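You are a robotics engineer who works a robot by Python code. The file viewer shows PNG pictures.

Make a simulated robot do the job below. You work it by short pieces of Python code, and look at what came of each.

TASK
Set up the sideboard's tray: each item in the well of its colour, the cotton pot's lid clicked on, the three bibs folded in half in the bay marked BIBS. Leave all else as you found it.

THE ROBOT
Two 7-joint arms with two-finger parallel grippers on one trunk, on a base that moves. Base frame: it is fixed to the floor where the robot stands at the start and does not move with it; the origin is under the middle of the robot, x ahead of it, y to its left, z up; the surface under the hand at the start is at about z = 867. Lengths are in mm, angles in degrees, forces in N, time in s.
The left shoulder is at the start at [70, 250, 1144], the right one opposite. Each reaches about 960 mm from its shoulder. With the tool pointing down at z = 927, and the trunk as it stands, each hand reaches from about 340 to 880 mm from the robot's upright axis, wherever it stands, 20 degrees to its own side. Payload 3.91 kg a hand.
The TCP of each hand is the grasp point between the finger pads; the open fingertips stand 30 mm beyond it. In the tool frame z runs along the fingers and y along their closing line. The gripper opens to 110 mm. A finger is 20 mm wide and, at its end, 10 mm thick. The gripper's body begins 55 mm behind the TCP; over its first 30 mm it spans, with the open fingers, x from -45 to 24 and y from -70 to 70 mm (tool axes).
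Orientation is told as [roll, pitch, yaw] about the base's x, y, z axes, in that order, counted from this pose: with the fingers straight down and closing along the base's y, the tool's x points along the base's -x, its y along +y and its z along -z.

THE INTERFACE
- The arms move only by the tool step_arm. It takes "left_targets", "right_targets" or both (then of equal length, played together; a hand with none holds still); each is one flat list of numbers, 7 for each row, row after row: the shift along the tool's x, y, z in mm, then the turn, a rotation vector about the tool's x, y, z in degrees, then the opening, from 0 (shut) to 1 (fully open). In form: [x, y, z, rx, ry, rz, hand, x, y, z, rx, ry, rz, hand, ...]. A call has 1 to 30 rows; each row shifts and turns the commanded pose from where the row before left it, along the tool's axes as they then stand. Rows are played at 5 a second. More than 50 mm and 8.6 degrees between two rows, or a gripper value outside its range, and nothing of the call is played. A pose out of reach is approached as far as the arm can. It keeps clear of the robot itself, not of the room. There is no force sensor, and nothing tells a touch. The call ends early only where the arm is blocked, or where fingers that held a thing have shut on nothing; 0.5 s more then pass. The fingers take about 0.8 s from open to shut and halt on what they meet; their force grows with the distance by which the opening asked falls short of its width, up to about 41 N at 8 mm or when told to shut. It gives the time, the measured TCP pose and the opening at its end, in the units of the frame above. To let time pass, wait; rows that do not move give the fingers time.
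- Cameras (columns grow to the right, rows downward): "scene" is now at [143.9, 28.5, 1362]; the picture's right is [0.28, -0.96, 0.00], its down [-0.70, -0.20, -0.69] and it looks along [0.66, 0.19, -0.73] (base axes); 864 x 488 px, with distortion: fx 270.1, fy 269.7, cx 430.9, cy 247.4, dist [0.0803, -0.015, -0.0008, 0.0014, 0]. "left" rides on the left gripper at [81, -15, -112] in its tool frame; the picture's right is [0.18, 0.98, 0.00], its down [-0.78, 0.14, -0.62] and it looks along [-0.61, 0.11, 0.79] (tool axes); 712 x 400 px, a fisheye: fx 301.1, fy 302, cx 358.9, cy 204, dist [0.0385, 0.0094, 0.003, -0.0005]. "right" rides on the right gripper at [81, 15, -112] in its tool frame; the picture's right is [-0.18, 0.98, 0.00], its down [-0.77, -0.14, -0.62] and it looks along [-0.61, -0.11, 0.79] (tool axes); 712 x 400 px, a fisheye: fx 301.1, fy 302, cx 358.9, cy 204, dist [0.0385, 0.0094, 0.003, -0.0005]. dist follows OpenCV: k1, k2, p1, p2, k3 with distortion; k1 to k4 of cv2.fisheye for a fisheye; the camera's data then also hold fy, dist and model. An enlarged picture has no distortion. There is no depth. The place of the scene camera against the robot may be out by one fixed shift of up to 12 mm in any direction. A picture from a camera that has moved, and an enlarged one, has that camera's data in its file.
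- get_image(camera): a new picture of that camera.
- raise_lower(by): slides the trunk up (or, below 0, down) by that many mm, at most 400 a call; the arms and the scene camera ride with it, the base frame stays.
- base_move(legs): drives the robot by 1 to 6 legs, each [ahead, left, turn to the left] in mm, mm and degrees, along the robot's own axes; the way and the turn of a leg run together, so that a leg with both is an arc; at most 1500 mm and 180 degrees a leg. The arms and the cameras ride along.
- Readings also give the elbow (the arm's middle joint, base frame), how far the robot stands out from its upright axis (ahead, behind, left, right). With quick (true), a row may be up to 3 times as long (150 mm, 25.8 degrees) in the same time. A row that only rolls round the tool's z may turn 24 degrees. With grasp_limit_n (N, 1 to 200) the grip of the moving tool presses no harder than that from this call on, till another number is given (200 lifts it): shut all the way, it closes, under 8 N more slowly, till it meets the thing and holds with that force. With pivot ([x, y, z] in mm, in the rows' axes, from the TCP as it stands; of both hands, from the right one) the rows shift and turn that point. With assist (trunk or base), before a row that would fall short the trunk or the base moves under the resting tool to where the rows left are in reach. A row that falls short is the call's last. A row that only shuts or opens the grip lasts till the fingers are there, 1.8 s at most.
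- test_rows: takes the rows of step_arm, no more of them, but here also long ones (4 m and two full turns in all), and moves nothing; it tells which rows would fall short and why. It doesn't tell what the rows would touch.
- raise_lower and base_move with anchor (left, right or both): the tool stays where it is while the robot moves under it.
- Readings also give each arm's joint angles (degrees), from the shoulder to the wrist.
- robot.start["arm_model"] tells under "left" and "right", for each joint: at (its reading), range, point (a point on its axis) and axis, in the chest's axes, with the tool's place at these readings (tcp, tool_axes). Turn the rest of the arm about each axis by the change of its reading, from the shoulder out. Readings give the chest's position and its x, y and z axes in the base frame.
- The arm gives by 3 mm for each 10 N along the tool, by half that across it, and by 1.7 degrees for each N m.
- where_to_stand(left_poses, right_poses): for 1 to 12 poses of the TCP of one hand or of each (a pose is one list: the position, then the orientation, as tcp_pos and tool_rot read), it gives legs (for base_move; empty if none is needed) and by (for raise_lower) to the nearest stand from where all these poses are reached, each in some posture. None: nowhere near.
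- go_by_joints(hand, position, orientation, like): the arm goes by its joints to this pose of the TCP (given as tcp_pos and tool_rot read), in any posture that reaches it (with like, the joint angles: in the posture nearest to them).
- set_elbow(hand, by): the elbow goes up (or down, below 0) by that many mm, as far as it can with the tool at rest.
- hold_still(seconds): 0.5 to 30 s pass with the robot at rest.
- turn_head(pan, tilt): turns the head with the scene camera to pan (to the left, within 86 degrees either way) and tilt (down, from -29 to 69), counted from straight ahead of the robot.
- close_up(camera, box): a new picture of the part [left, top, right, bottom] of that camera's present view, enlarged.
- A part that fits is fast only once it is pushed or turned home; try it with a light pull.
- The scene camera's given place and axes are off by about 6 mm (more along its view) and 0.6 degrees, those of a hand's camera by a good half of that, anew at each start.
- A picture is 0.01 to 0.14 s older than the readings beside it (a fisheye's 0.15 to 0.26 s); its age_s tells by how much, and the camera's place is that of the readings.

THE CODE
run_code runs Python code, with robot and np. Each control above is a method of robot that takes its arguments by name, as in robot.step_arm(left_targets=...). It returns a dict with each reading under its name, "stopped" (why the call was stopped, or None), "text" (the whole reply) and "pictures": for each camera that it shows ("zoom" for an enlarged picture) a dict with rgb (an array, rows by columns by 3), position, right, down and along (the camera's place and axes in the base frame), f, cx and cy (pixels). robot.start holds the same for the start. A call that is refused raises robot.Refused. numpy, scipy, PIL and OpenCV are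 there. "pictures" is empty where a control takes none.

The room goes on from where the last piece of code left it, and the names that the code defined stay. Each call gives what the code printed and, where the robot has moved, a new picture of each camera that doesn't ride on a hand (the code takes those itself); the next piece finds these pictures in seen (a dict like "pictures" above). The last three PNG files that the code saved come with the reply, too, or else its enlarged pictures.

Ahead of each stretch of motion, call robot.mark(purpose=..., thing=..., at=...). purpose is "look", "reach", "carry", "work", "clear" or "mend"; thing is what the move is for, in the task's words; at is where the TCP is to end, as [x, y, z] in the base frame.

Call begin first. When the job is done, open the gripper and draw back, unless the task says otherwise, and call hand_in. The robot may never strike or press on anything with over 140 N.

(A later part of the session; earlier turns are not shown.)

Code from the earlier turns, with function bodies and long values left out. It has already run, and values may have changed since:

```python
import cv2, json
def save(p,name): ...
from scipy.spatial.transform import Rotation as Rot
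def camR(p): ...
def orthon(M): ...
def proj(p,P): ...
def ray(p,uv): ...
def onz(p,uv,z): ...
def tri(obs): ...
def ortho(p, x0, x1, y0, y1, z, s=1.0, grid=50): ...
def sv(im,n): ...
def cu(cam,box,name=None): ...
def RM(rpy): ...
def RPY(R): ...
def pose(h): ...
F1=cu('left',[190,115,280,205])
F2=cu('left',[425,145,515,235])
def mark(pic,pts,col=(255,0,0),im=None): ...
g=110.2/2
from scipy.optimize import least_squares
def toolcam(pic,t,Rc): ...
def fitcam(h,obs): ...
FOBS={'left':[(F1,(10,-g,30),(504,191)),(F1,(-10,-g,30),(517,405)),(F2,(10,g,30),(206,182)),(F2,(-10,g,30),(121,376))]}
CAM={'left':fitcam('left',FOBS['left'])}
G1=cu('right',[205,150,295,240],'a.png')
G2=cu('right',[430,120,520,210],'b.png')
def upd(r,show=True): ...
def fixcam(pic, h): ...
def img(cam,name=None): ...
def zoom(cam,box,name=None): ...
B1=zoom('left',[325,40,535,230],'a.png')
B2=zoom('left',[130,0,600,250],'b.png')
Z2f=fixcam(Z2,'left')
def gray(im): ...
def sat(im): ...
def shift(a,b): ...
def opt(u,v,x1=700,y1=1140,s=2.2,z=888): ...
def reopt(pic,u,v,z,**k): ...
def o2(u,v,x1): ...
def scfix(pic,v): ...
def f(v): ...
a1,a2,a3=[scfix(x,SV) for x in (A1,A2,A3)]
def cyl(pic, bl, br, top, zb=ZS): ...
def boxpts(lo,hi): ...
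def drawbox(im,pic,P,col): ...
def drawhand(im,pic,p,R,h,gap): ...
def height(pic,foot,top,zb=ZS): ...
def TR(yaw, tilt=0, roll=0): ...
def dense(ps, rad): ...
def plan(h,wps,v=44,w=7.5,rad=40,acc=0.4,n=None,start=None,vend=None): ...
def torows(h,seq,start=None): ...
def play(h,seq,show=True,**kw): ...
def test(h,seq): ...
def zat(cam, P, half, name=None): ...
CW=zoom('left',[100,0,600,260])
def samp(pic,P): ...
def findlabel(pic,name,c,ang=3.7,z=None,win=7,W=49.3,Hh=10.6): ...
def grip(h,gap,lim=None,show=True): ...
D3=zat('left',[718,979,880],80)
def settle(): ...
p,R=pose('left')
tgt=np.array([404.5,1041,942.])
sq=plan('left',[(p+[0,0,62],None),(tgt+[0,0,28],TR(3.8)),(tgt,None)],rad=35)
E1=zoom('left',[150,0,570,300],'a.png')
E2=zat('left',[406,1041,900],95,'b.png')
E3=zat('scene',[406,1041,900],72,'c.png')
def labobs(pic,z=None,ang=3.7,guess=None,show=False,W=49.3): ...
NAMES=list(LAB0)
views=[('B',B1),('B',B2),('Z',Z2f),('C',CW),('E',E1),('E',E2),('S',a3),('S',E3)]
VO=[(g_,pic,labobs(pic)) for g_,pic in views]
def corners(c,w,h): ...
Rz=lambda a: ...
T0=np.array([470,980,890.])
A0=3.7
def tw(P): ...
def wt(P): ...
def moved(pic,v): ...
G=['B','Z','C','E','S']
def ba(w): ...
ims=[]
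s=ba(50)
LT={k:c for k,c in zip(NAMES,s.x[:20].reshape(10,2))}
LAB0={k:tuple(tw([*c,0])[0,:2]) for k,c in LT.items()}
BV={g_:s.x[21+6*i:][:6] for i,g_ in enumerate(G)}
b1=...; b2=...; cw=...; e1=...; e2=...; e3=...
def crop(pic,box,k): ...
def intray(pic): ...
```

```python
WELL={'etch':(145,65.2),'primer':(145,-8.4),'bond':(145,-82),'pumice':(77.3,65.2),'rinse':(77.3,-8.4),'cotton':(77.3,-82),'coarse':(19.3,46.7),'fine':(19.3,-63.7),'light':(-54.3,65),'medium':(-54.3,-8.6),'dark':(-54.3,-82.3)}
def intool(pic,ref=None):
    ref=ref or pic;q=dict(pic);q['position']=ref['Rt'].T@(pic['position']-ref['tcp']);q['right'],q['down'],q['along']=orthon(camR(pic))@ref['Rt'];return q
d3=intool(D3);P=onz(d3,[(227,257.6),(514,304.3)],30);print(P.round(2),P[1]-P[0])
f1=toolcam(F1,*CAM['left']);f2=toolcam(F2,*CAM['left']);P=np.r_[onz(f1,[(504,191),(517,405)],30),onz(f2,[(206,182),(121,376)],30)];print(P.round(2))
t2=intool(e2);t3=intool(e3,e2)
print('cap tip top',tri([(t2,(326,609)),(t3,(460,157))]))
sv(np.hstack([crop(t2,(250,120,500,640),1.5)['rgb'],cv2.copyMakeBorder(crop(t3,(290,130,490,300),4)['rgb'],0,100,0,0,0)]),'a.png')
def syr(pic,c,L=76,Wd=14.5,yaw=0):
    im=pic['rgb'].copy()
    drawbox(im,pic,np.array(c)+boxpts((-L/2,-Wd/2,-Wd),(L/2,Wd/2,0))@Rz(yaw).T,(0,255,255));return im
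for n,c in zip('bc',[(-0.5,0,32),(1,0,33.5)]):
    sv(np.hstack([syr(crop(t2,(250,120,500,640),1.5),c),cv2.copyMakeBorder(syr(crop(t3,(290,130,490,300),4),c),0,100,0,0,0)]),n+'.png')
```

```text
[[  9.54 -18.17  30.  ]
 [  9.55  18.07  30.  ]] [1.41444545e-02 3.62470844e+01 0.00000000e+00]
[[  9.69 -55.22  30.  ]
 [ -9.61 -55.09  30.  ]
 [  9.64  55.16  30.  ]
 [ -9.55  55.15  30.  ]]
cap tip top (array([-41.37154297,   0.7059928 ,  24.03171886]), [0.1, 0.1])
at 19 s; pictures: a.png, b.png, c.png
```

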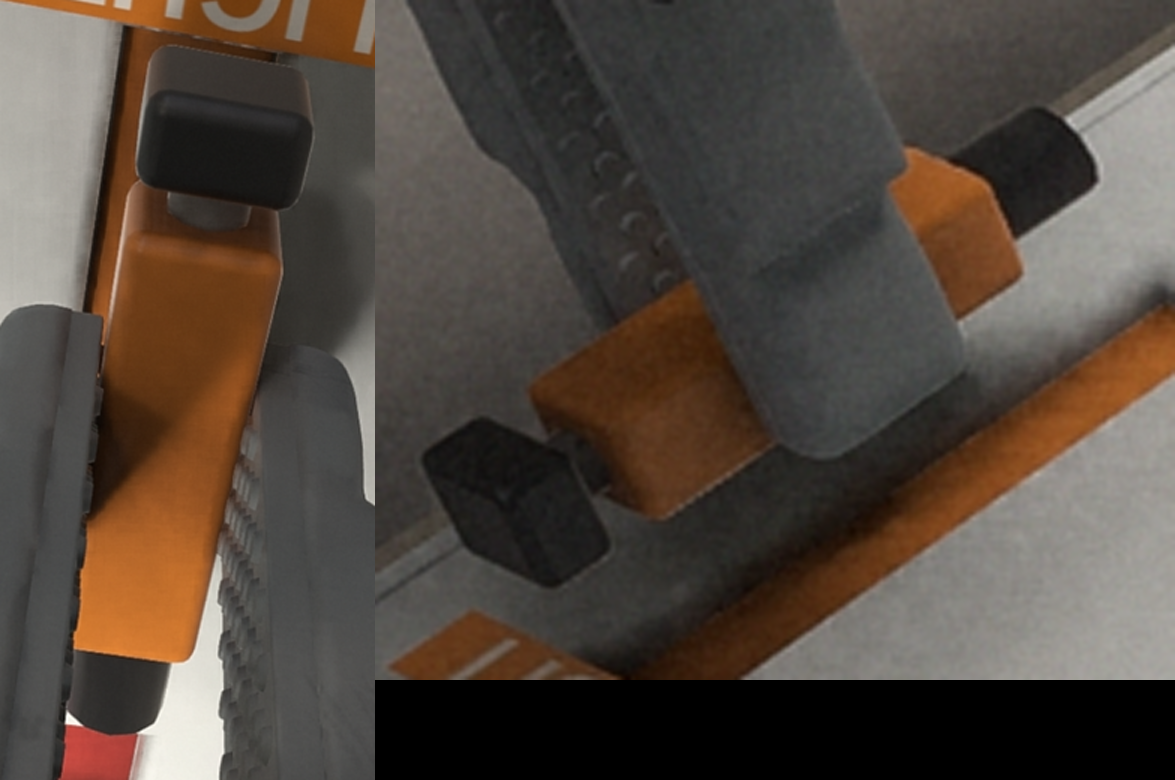

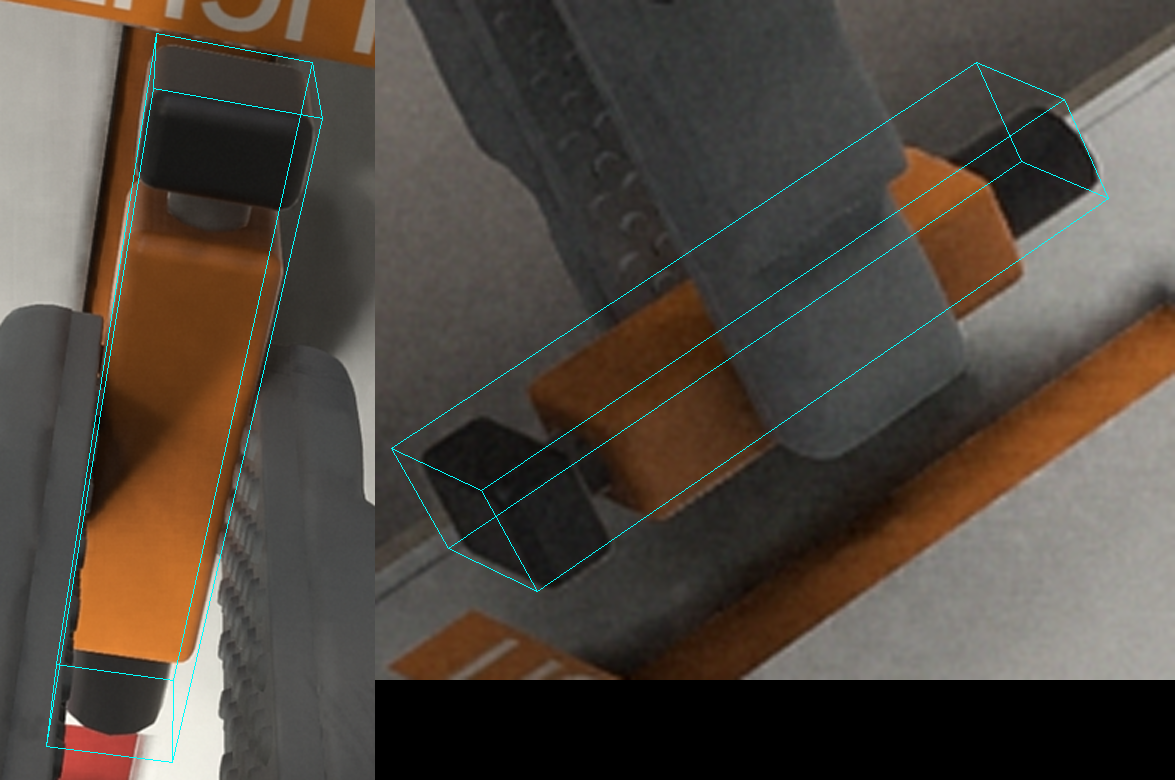

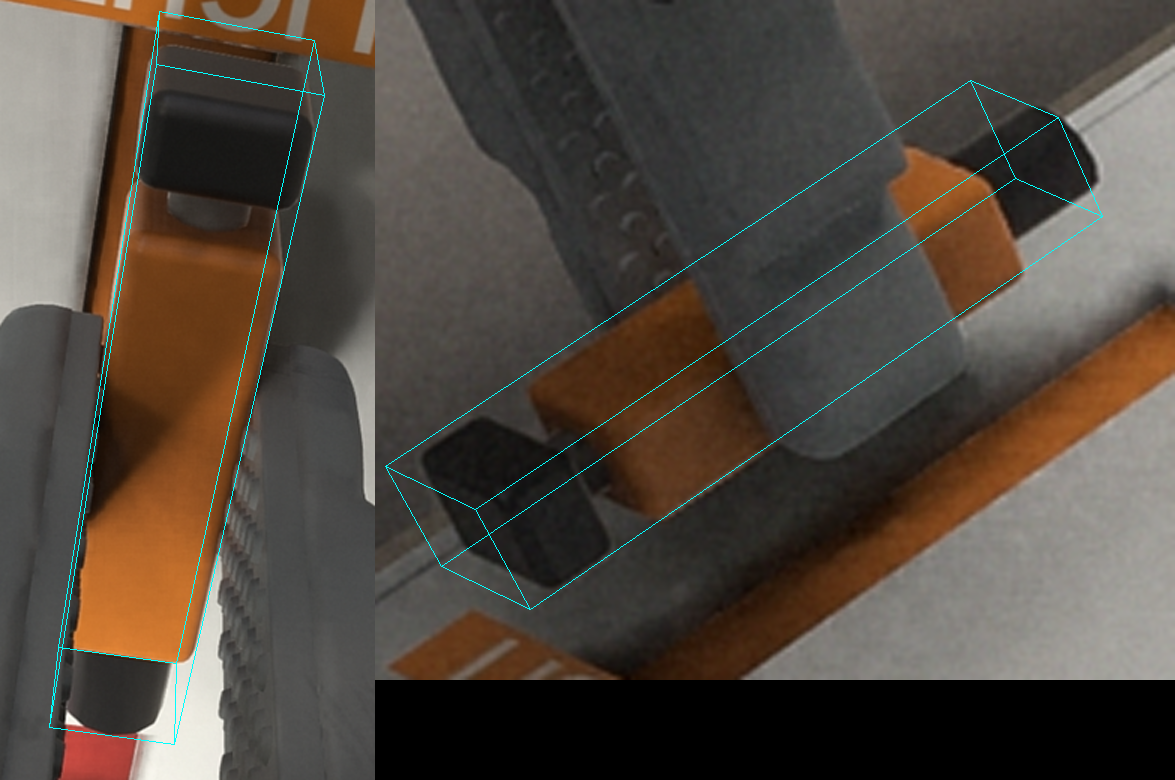

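```python
gg=g+0.9
FOBS['left']=[(F1,(9.8,-gg,30),(504,191)),(F1,(-9.8,-gg,30),(517,405)),(F2,(9.8,gg,30),(206,182)),(F2,(-9.8,gg,30),(121,376)),(D3,(9.8,-18.4,30),(227,257.6)),(D3,(9.8,18.4,30),(514,304.3))]
FOBS['right']=[(G1,(9.8,-gg,30),(458,185)),(G1,(-9.8,-gg,30),(546,383)),(G2,(9.8,gg,30),(234,192)),(G2,(-9.8,gg,30),(224,410))]
CAM={h:fitcam(h,FOBS[h]) for h in FOBS}
def register(pics,v0=None,prior=(6,0.6),show=True,mov=moved):
    v=np.zeros(6) if v0 is None else np.array(v0,float)
    for it in range(2):
        O=[(p_,labobs(mov(p_,v),W=50)) for p_ in pics]
        def f(x):
            r=[]
            for p_,o in O:
                q=mov(p_,x)
                for k,uv in o.items():
                    P=tw(corners(LT[k],50,10.96));d=np.linalg.norm(P[0]-q['position'])
                    r+=list(((proj(q,P)-uv)*d/q['f']/0.15).ravel())
            return r+list(x[:3]/prior[0])+list(x[3:]/prior[1])
        s=least_squares(f,v,loss='soft_l1',f_scale=2);v=s.x
    n=sum(len(o) for p_,o in O)
    if show: print('reg',[list(o) for p_,o in O],'rms',round(float(np.sqrt(np.mean(np.square(s.fun[:-6])))*0.15),2) if n else None,v.round(2))
    return v
def toolyaw(R): return float(np.degrees(np.arctan2(-R[0,1],R[1,1])))
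def aim(h,q,off,target,yaw):
    # q: registered hand picture; off: point in the tool frame; target: tray frame; yaw: tool heading in the tray frame
    dyaw=yaw+A0-toolyaw(q['Rt']);Rn=Rz(dyaw)@q['Rt'];pn=tw(target)[0]-Rn@np.array(off,float)
    d=pn-q['tcp'];print('now (tray)',wt(q['tcp']+q['Rt']@np.array(off,float))[0].round(2),'delta',d.round(2),'dyaw',round(dyaw,2))
    p,R=pose(h);return p+d,Rz(dyaw)@R
def handreg(h='left',boxes=([150,0,570,300],),v0=None):
    ps=[zoom(h,b) for b in boxes];v=register(ps,v0);return [moved(p_,v) for p_ in ps],v
E2=zat('left',[406,1041,900],95);E1=zoom('left',[150,0,570,300]);v=register([E1,E2]);e2=moved(E2,v)
off=(-0.2,0,31.2)
pn,Rn=aim('left',e2,off,(*WELL['light'],0),0)
play('left',plan('left',[(pn+[0,0,5],Rn),(pn+[0,0,0.3],None)],v=14,rad=5));settle()
(e1,e2),v=handreg(boxes=([150,0,570,300],[265,65,455,255]),v0=v)
aim('left',e2,off,(*WELL['light'],0),0);sv(e2['rgb'],'a.png');zat('scene',[406,1041,895],72,'b.png');
```

```text
[ 1.68  3.46 -1.26  0.09  0.01  0.01] [ 0.7  0.3 -1.   0.3  0.1 -0.4 -0.3  1.   0.5 -0.9  0.6 -0.8]
[ 3.77 -0.71  0.49 -0.04 -0.16  0.04] [-0.2  1.9 -0.4 -2.  -0.2  0.8  0.8 -1.3]
reg [['fine', 'light', 'medium'], ['light']] rms 0.06 [ 0.67  2.69 -0.74 -0.15 -0.68 -0.09]
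now (tray) [-60.66  66.97  19.55] delta [  6.47  -1.56 -19.55] dyaw 0.13
3 rows t 19.6 stop None pos [ 410.3 1039.6  922.2] err [0.6 0.4 0.4] rot [0.0, 0.1, 3.7] gap 14.3 elb [39.9, 998.0, 1090.9] q [124.5, 103.5, -120.7, 98.4, 82.9, -94.0, 0.4]
reg [['fine', 'light', 'medium'], []] rms 0.04 [ 1.03  2.4  -0.78 -0.08 -0.64 -0.08]
now (tray) [-53.58  65.17   0.38] delta [-0.71 -0.22 -0.38] dyaw 0.14
at 20 s; pictures: scene, a.png, b.png
```

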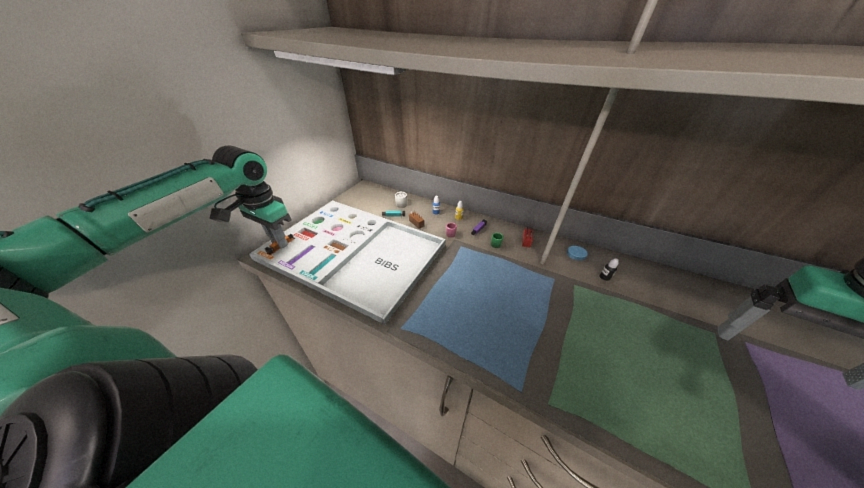

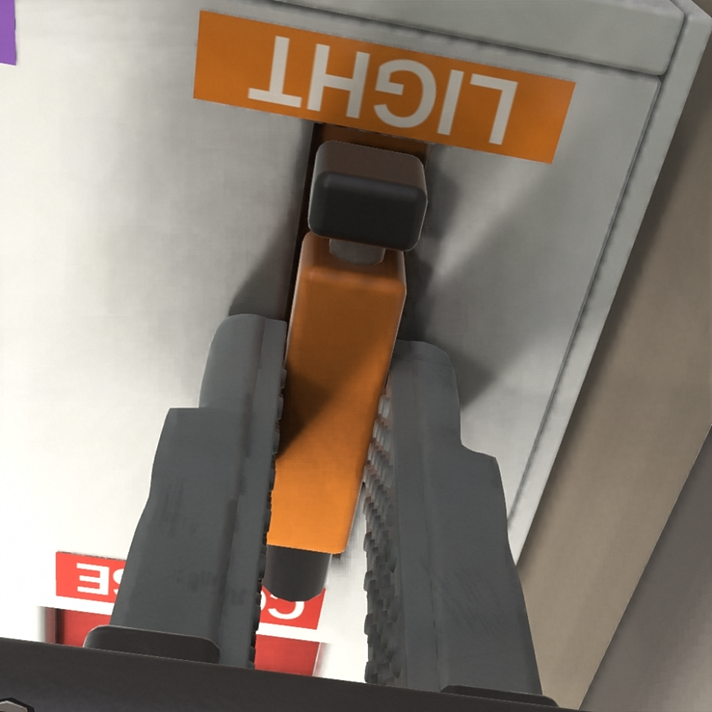

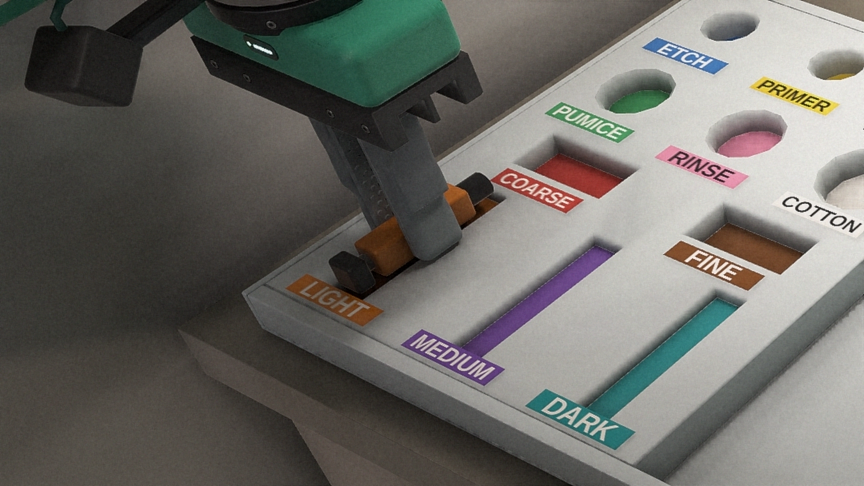

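```python
p,R=pose('left')
play('left',[(p+[-0.5,-0.1,-1.2],R,0)])
robot.mark(purpose='clear',thing='orange syringe (LIGHT)',at=[410,1040,960])
grip('left',25)
zat('scene',[406,1041,895],72,'a.png')
sv(ortho(cw,660,800,740,1000,880,4,10),'b.png')
```

```text
1 rows t 20.5 stop None pos [ 409.6 1039.5  920.9] err [-0.2  0.1 -0.1] rot [0.0, 0.0, 3.7] gap 14.3 elb [38.9, 997.0, 1090.1] q [124.4, 103.6, -120.8, 98.5, 82.9, -93.8, 0.4]
grip t 21.1 None gap 25.2 [409.7, 1039.8, 920.8] [-0.1, 0.1, 4.2]
at 21 s; pictures: scene, a.png, b.png
```

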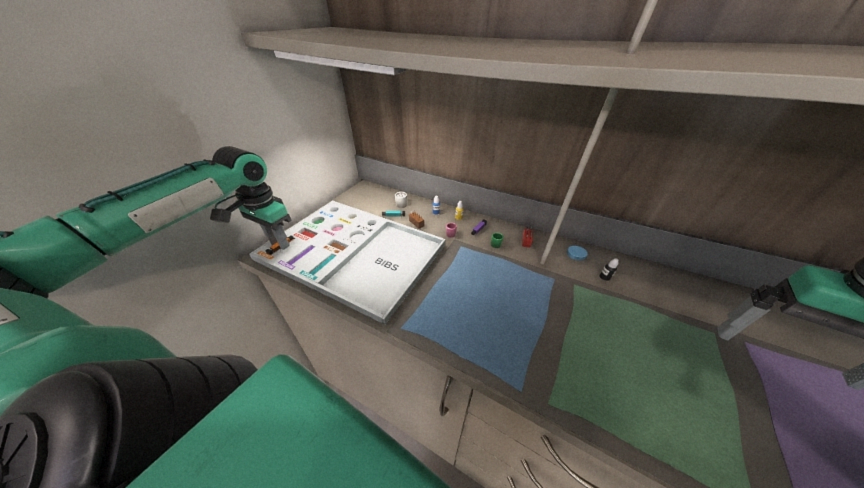

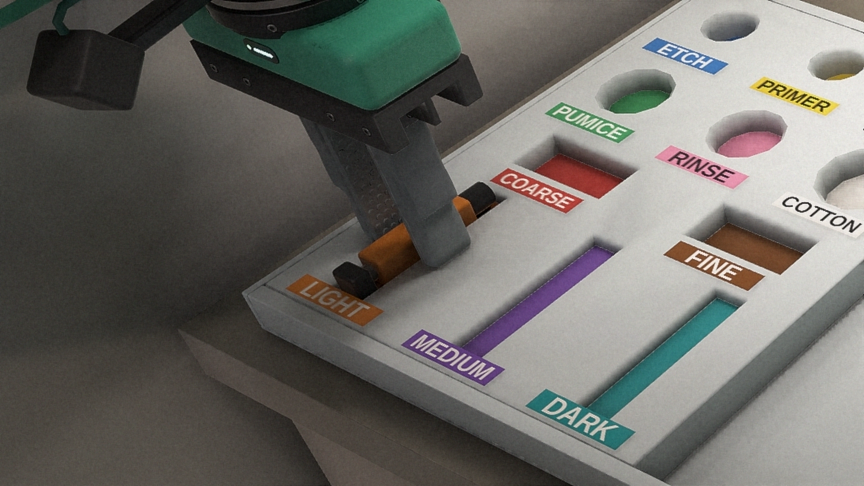

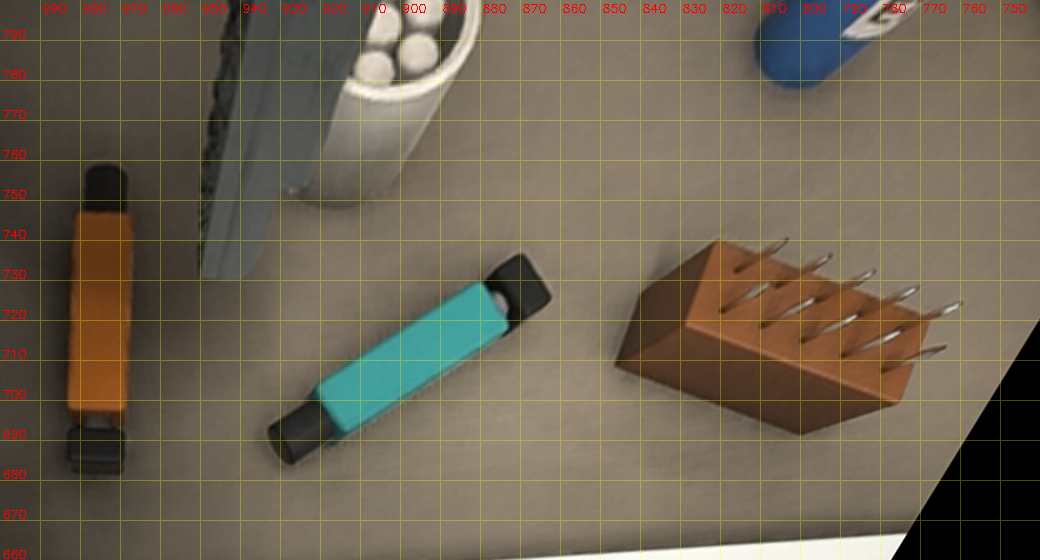

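```python
ZS=866.
robot.mark(purpose='reach',thing='teal syringe (DARK)',at=[705,899,910])
p,R=pose('left')
play('left',plan('left',[(p+[0,0,42],None,28),([697,903,968],TR(-56.3),34),([705,899,950],None,34)],rad=30));settle()
(h1,h2),v=handreg(boxes=([100,0,620,260],[285,60,445,220]),v0=[5,-1,-6,-.5,-.2,-.2])
print(h2['tcp'])
sv(h1['rgb'],'a.png');sv(ortho(h2,670,750,850,950,ZS+14.5,8,10),'b.png')
```

```text
12 rows t 24.0 stop None pos [704.7 897.2 951.1] err [-0.3 -1.8  1.1] rot [-0.1, 0.0, -56.6] gap 34.3 elb [333.9, 922.0, 1198.9] q [105.7, 55.0, -117.5, 65.4, 104.3, -80.6, -49.5]
reg [['bond'], []] rms 0.01 [ 4.24 -4.14 -5.51 -0.28 -0.2  -0.44]
[708.24283643 891.85725007 944.65752649]
at 24 s; pictures: scene, a.png, b.png
```

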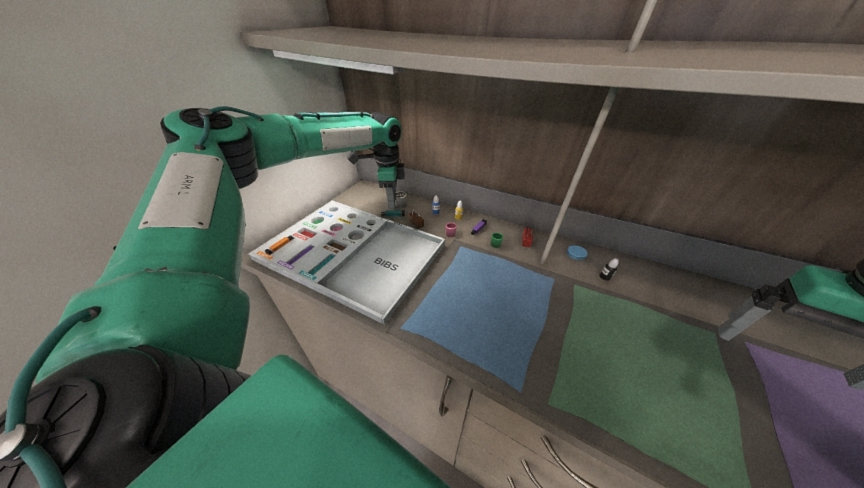

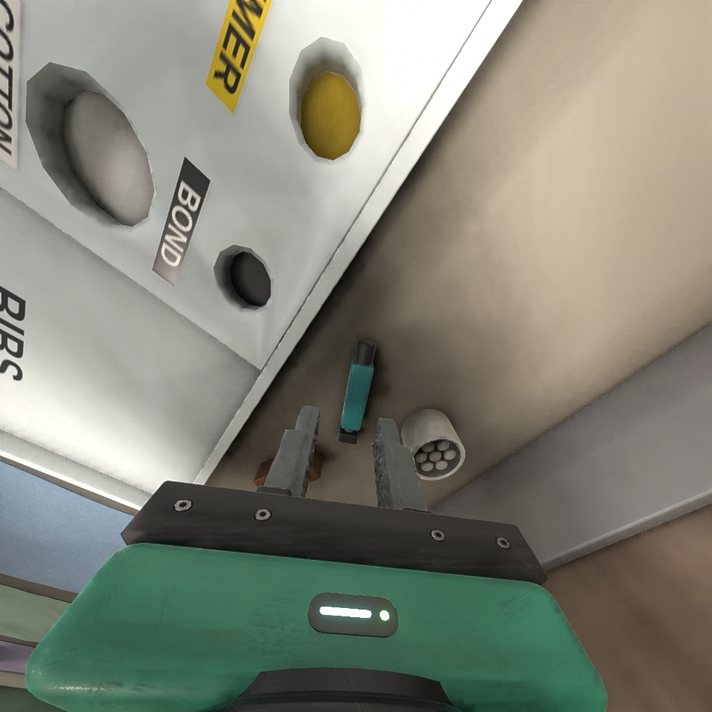

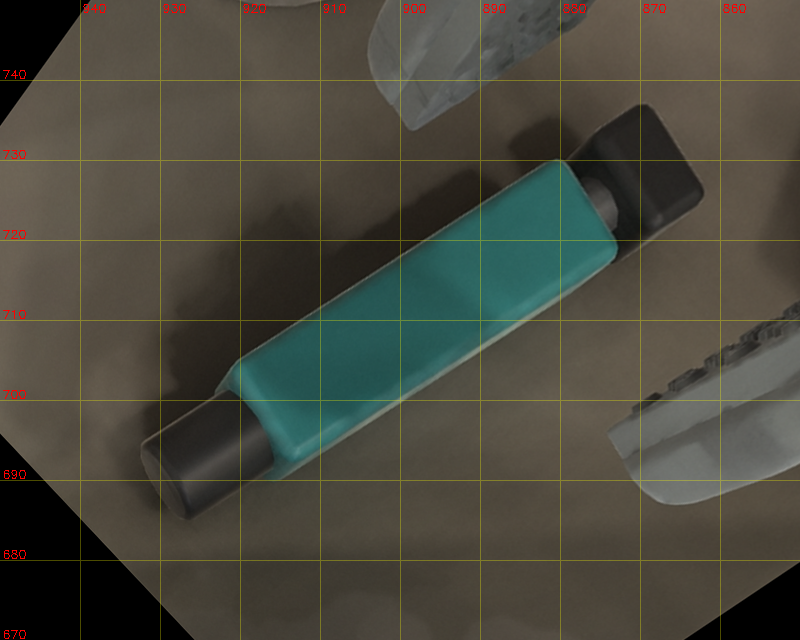

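```python
def goworld(h,q,P,yaw,off=(0,0,0)):
    dyaw=yaw-toolyaw(q['Rt']);Rn=Rz(dyaw)@q['Rt'];d=np.array(P,float)-Rn@np.array(off,float)-q['tcp']
    print('delta',d.round(1),'dyaw',round(dyaw,1));p,R=pose(h);return p+d,Rz(dyaw)@R
pn,Rn=goworld('left',h2,(711.2,896.6,ZS),-57.9,(0,0,36.5))
play('left',plan('left',[(pn+[0,0,15],Rn,30),(pn,None)],v=25,rad=10))
grip('left',0,15)
robot.mark(purpose='carry',thing='teal syringe (DARK)',at=[420,894,922])
p,R=pose('left');tgt=tw([*WELL['dark'],12+36.5])[0]+[-1.5,-0.5,0.8]
play('left',plan('left',[(p+[0,0,60],None),(tgt+[0,0,25],TR(3.8)),(tgt,None)],rad=35));settle()
(e1,e2),v=handreg(boxes=([170,10,590,300],[265,65,455,255]),v0=v*0+[1,1,-1,-.1,-.6,-.1])
def scenereg(P,half=72):
    z=zat('scene',P,half);v=register([z],v0=BV['S'],prior=(3,0.3));return moved(z,v)
e3=scenereg([430,900,900])
def twoview(e2,e3,draw,name,box2=(200,90,520,640),k2=1.3,half=(130,85),k3=4,at=(0,0,30)):
    t2=intool(e2);t3=intool(e3,e2);u,v=proj(t3,at)[0].round().astype(int)
    a=draw(crop(t2,box2,k2));b=draw(crop(t3,(max(0,u-half[0]),max(0,v-half[1]),u+half[0],v+half[1]),k3))
    H=max(a.shape[0],b.shape[0]);sv(np.hstack([cv2.copyMakeBorder(x,0,H-x.shape[0],0,0,0) for x in(a,b)]),name)
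twoview(e2,e3,lambda q:syr(q,(0,0,36.5),75,14.3),'a.png');sv(e1['rgb'],'b.png')
```

```text
delta [  2.8   4.9 -42.2] dyaw -0.9
4 rows t 25.7 stop None pos [707.2 902.  908.7] err [0.1 0.1 0.3] rot [0.3, 0.0, -57.3] gap 31.3 elb [341.0, 919.1, 1185.2] q [102.4, 54.3, -119.3, 64.0, 105.0, -75.8, -51.3]
grip t 27.4 None gap 14.3 [707.1, 902.5, 908.9] [0.3, -0.1, -57.3]
12 rows t 30.4 stop None pos [419.5 894.6 939.6] err [-0.1  0.7  0.3] rot [-0.3, 0.2, 3.6] gap 14.3 elb [63.0, 1002.0, 1109.9] q [121.6, 99.1, -119.7, 118.0, 86.8, -93.5, 23.6]
reg [['coarse', 'light', 'medium', 'dark'], []] rms 0.06 [ 1.1   1.3  -0.92 -0.54 -0.51 -0.1 ]
reg [['primer', 'bond', 'light', 'medium', 'dark']] rms 0.05 [-6.24  1.34  3.75 -0.72 -0.5  -0.45]
at 31 s; pictures: scene, a.png, b.png
```

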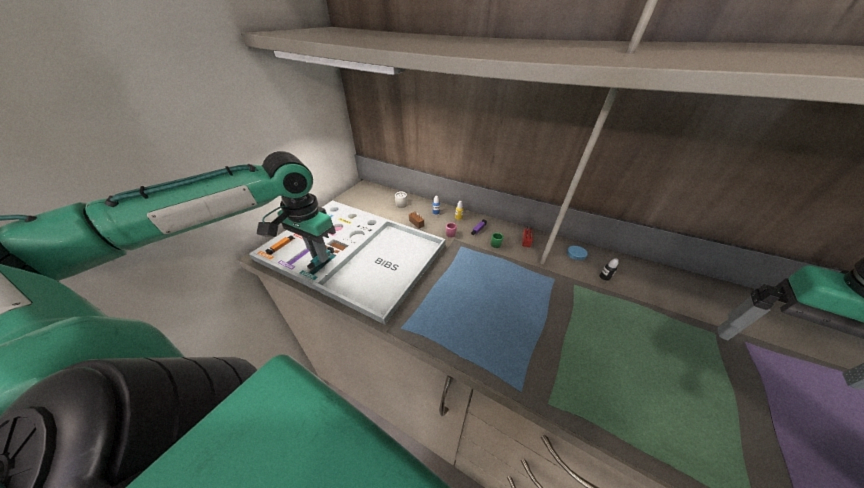

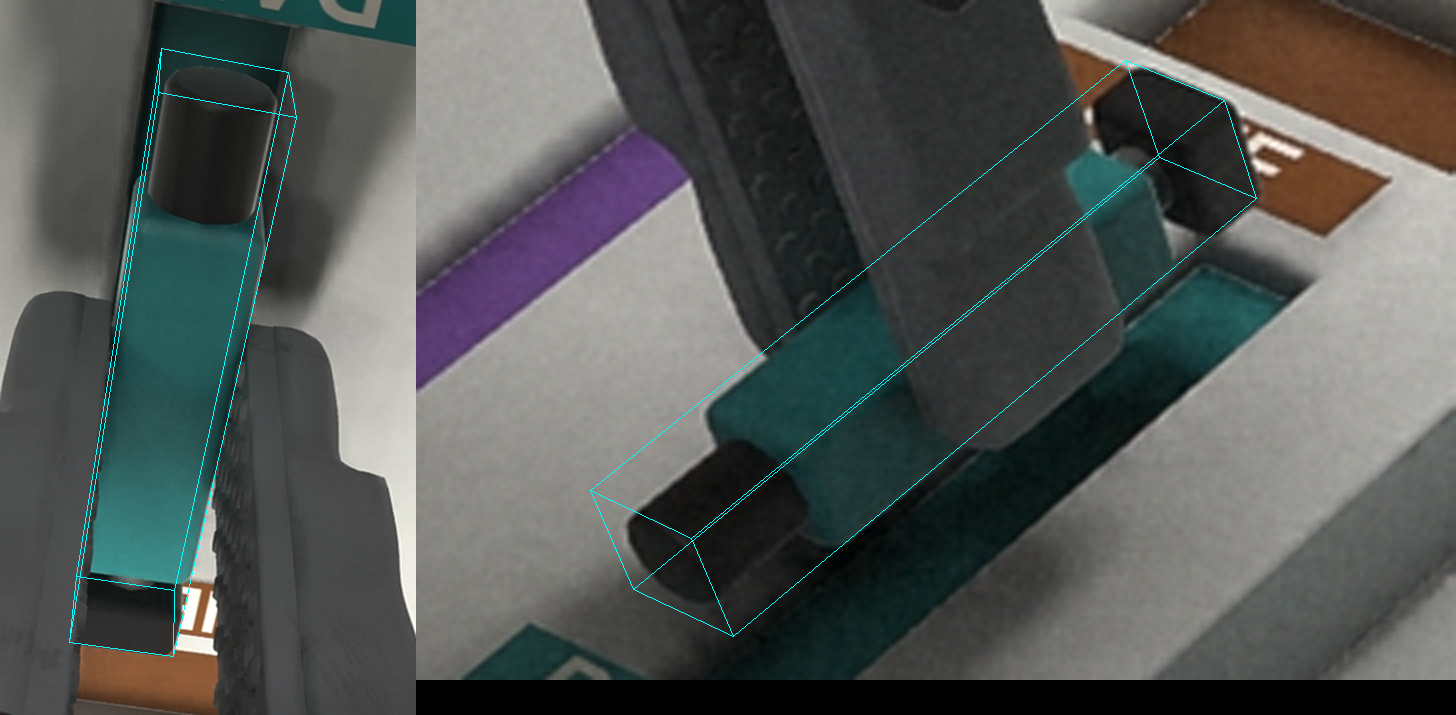

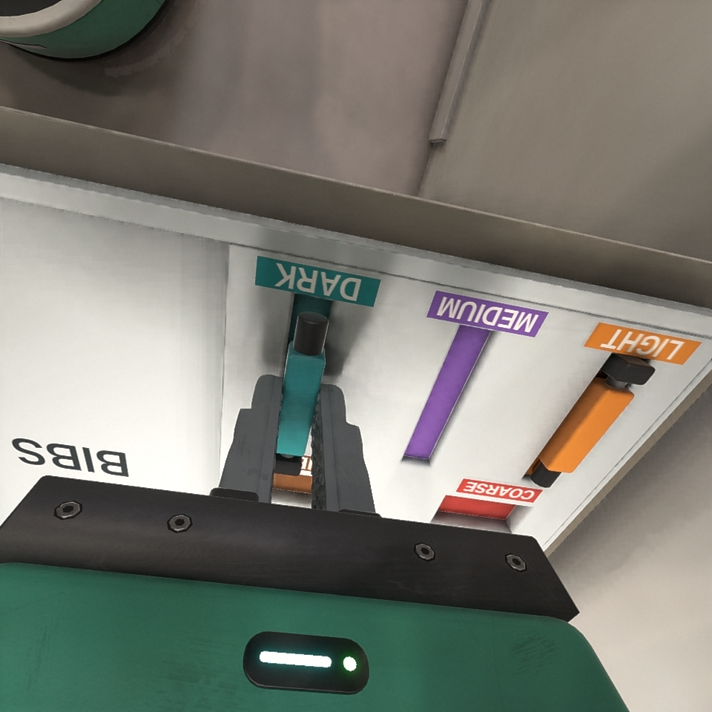

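```python
def insert(e2,off,well,yaw,depth,h='left',rad=4):
    pn,Rn=aim(h,e2,off,(*WELL[well],0),yaw)
    play(h,plan(h,[(pn+[0,0,4],Rn),(pn+[0,0,-depth],None)],v=12,rad=rad,vend=0.35))
insert(e2,(-0.4,0,36.5),'dark',0,5.3)
robot.mark(purpose='clear',thing='teal syringe (DARK)',at=[420,894,960])
grip('left',25)
zat('scene',[420,930,895],72,'c.png')
print(onz(cw,proj(cw,[[800-v_/4,1000-u_/4,880] for u_,v_ in[(615,366),(803,435)]]),ZS).round(1))
for z in (890,892):print(onz(cw,proj(cw,[[800-v_/4,1000-u_/4,880] for u_,v_ in[(686,324),(718,241),(929,320),(900,403)]]),z).round(1))
```

```text
now (tray) [-53.74 -82.34  12.25] delta [ -0.57   0.   -12.25] dyaw 0.28
4 rows t 32.0 stop None pos [419.6 895.  922.5] err [0.6 0.4 0.3] rot [-0.3, 0.3, 3.5] gap 14.3 elb [62.2, 1002.0, 1110.0] q [119.8, 99.0, -120.9, 117.8, 85.7, -90.9, 23.5]
grip t 32.6 None gap 25.2 [419.2, 894.9, 922.1] [-0.2, 0.0, 3.9]
[[713.9 836.9 866. ]
 [695.4 786.3 866. ]]
[[714.6 836.2 890. ]
 [734.2 828.6 890. ]
 [715.5 778.7 890. ]
 [695.9 785.6 890. ]]
[[713.7 837.7 892. ]
 [733.1 830.2 892. ]
 [714.6 780.9 892. ]
 [695.2 787.7 892. ]]
at 33 s; pictures: scene, c.png
```

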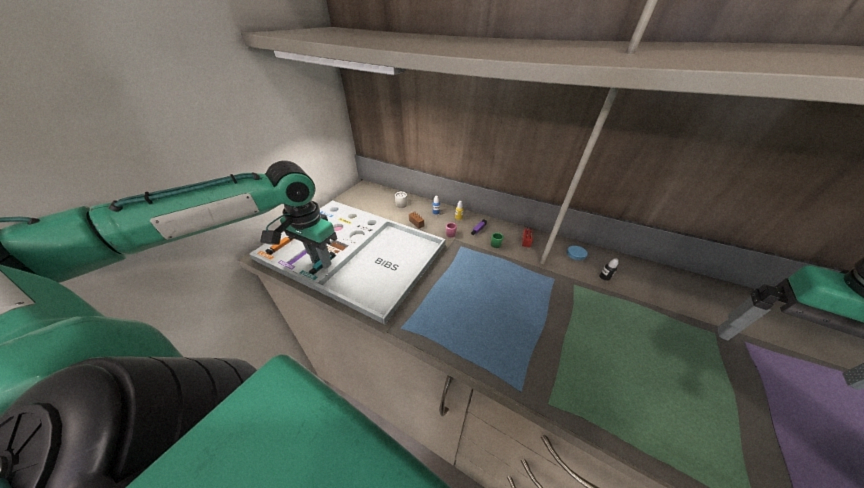

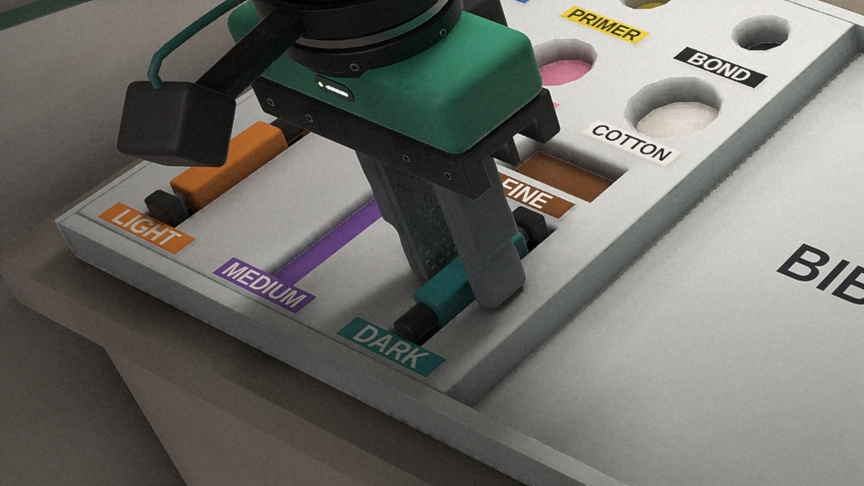

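```python
robot.mark(purpose='reach',thing='brown bur block (FINE)',at=[710,812,916])
p,R=pose('left')
play('left',plan('left',[(p+[0,0,42],None,30),([702,815,972],TR(-20),72),([710,812,954],None,72)],rad=30));settle()
(h1,h2),v=handreg(boxes=([300,0,660,200],[280,60,440,220]),v0=[4,-3,-5.5,-.4,-.2,-.3])
print(h2['tcp'])
sv(h1['rgb'],'a.png');sv(ortho(h2,670,760,760,860,ZS+25,8,10),'b.png')
```

```text
10 rows t 35.1 stop None pos [710.4 811.  952.7] err [ 0.4 -1.  -1.3] rot [0.1, 0.4, -20.1] gap 71.4 elb [354.0, 904.0, 1212.0] q [107.4, 50.8, -118.9, 73.0, 104.9, -79.1, -2.1]
reg [['bond'], []] rms 0.04 [ 4.27 -3.34 -6.76 -0.88  0.17 -0.35]
[713.7580519  805.34051381 945.65901093]
at 36 s; pictures: scene, a.png, b.png
```

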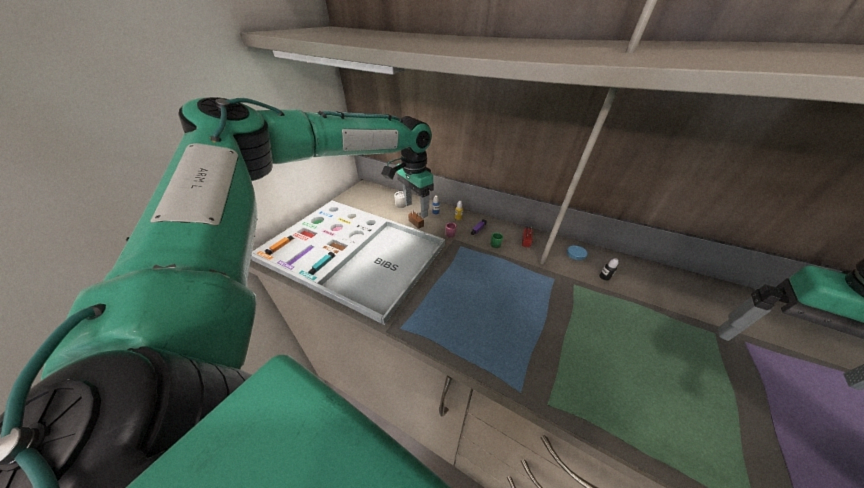

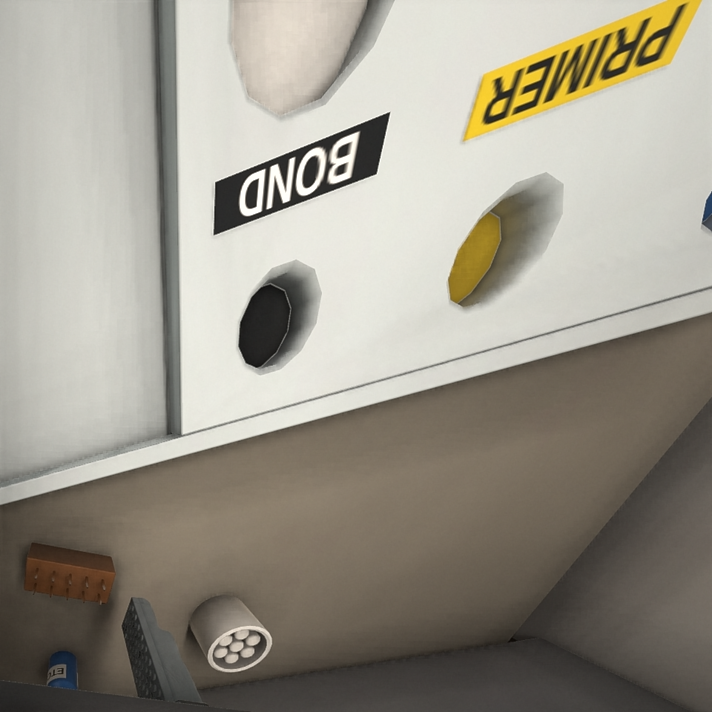

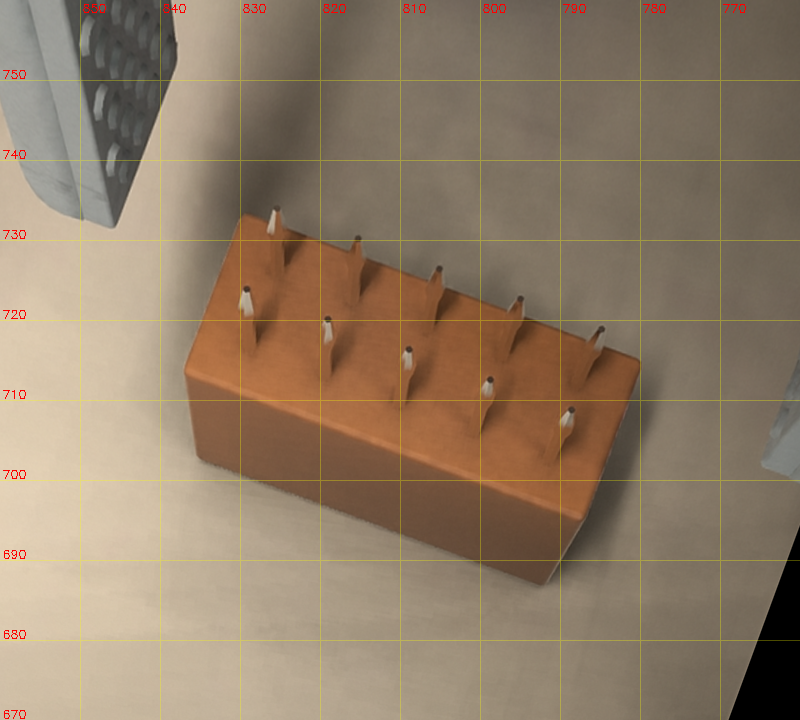

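```python
pn,Rn=goworld('left',h2,(714.25,808.4,ZS),-20.6,(0,0,43.5))
play('left',plan('left',[(pn+[0,0,18],Rn,67),(pn,None)],v=25,rad=10))
grip('left',0,15)
robot.mark(purpose='carry',thing='brown bur block (FINE)',at=[492,917,922])
p,R=pose('left');tgt=tw([*WELL['fine'],10+43.5])[0]+[-1.5,-0.5,1.5]
play('left',plan('left',[(p+[0,0,58],None),(tgt+[0,0,25],TR(3.9)),(tgt,None)],rad=35));settle()
(e1,e2),v=handreg(boxes=([170,10,590,300],[265,65,455,255]),v0=[1.5,1,-2,-.5,-.5,-.1])
e3=scenereg([490,930,905])
def blk(pic,c,yaw=0):
    im=pic['rgb'].copy();drawbox(im,pic,np.array(c)+boxpts((-10.5,-26.6,-25),(10.5,26.6,0))@Rz(yaw).T,(0,255,255));return im
twoview(e2,e3,lambda q:blk(q,(0,0,43.5)),'a.png',box2=(100,150,620,560),k2=1.5);sv(e1['rgb'],'b.png')
```

```text
delta [  0.8   3.5 -36.2] dyaw -0.2
3 rows t 36.7 stop None pos [710.6 814.2 917. ] err [-0.5 -0.2  0.3] rot [0.1, 0.3, -20.1] gap 68.3 elb [358.1, 904.0, 1195.9] q [103.6, 50.8, -118.5, 72.4, 103.7, -76.0, -2.4]
grip t 38.6 None gap 53.4 [710.7, 814.7, 916.8] [0.1, 0.4, -20.1]
9 rows t 40.8 stop None pos [492.3 918.6 944. ] err [ 0.4  1.4 -1. ] rot [0.0, 0.1, 3.6] gap 53.4 elb [128.1, 1004.0, 1147.0] q [119.2, 88.2, -120.8, 105.0, 90.4, -88.1, 20.2]
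reg [['pumice', 'coarse', 'fine', 'medium'], ['fine']] rms 0.08 [ 1.35  0.55 -1.64 -0.56 -0.57 -0.16]
reg [['bond', 'pumice', 'coarse', 'fine', 'medium']] rms 0.06 [-6.24  1.22  3.95 -0.72 -0.48 -0.45]
at 41 s; pictures: scene, a.png, b.png
```

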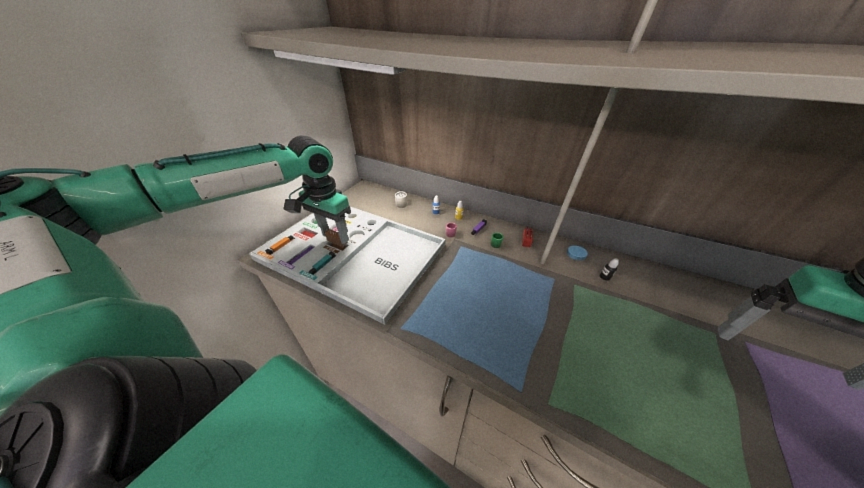

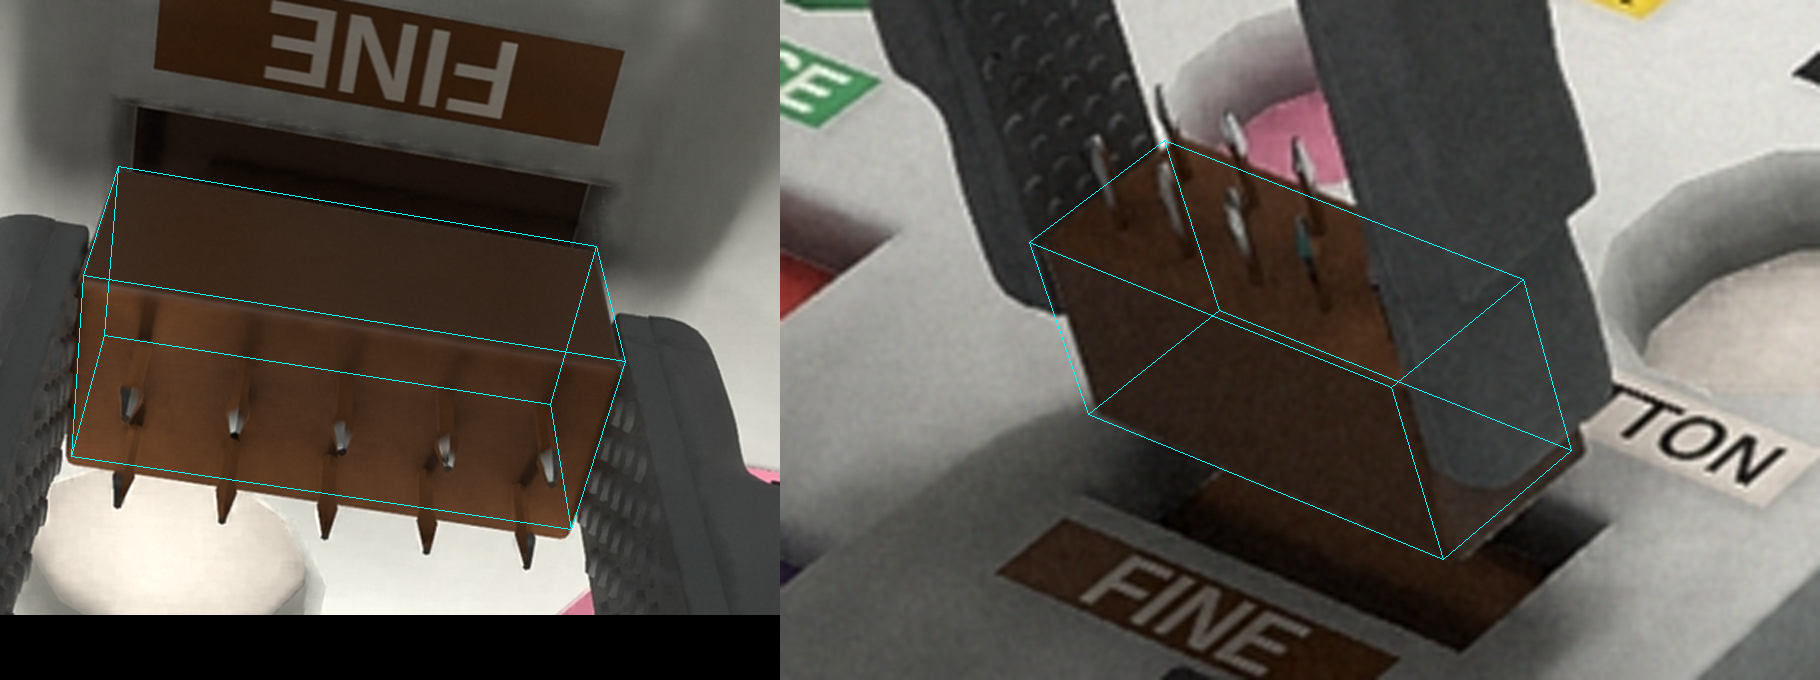

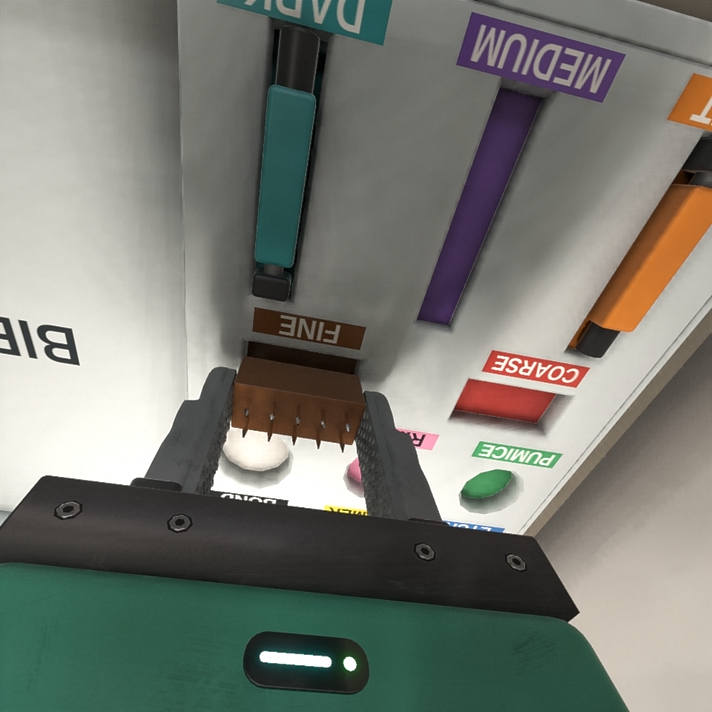

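```python
insert(e2,(-0.5,0,43.5),'fine',0,11.4)
robot.mark(purpose='clear',thing='brown bur block (FINE)',at=[492,917,970])
grip('left',64)
zat('scene',[490,930,895],72,'c.png')
a1r,a2r=moved(a1,BV['S']),moved(a2,BV['S'])
print('pot',cyl(a1r,(274,204),(343,206),(304.5,150),ZS),onz(h1,(238,647),902))
print('etch',cyl(a1r,(495,250),(538,253),(517,157),ZS))
print('primer',cyl(a1r,(631,282),(675,285),(661,189),ZS))
print('pink',cyl(a1r,(573,379),(636,384),(606.5,334),ZS))
print('green',cyl(a2r,(172,223),(227,232),(208,186),ZS))
print('bond',cyl(a2r,(713,382),(767,397),(791,307),ZS))
print('lid',cyl(a2r,(555,272),(652,289),(608,266),ZS))
print('post',onz(a2r,[(422,321),(446,326)],ZS))
print('backsplash',onz(a1r,[(78,57),(500,183),(860,288)],ZS),onz(a2r,[(300,125),(860,282)],ZS))
sv(ortho(a2r,700,900,250,700,ZS+14.3,3,10),'b.png')
p,R=pose('left')
test('left',plan('left',[(p+[0,0,45],None,64),([760,922,985],TR(3.7),60),([768,921,925],None,60)],rad=30));
```

```text
now (tray) [ 20.6  -64.3    9.49] delta [-1.34  0.51 -9.49] dyaw 0.27
4 rows t 42.3 stop None pos [490.8 918.2 924.5] err [ 0.3 -0.8  0.5] rot [-0.1, 0.2, 4.1] gap 53.4 elb [129.2, 1004.1, 1146.0] q [117.1, 88.1, -121.6, 105.0, 89.7, -85.4, 20.7]
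grip t 42.9 None gap 64.3 [491.0, 918.5, 923.5] [0.1, 0.0, 4.1]
pot (array([778.7, 913.2, 866. ]), np.float64(40.0), array([778.8, 913.1, 902.2])) [[775.0382089  912.11586351 902.        ]]
etch (array([802.3, 787.5, 866. ]), np.float64(24.0), array([801.9, 788.2, 926.2]))
primer (array([815.7, 709.2, 866. ]), np.float64(23.8), array([815.6, 709.4, 925.6]))
pink (array([727.2, 690.6, 866. ]), np.float64(31.7), array([726.9, 691.2, 895.8]))
green (array([754.4, 557.4, 866. ]), np.float64(30.5), array([754.4, 557.6, 896. ]))
bond (array([782. , 283.6, 866. ]), np.float64(24.4), array([782. , 283.6, 923.1]))
lid (array([829.6, 356.6, 866. ]), np.float64(49.0), array([829.6, 357.6, 876. ]))
post [[746.18837916 430.95130357 866.        ]
 [749.13951874 419.34779996 866.        ]]
backsplash [[ 841.28377782 1147.29078312  866.        ]
 [ 858.01823457  832.32102111  866.        ]
 [ 871.90778035  612.52137509  866.        ]] [[877.7212547  541.24013844 866.        ]
 [902.31702079 238.80753587 866.        ]]
every row is in reach
at 43 s; pictures: scene, c.png, b.png
```

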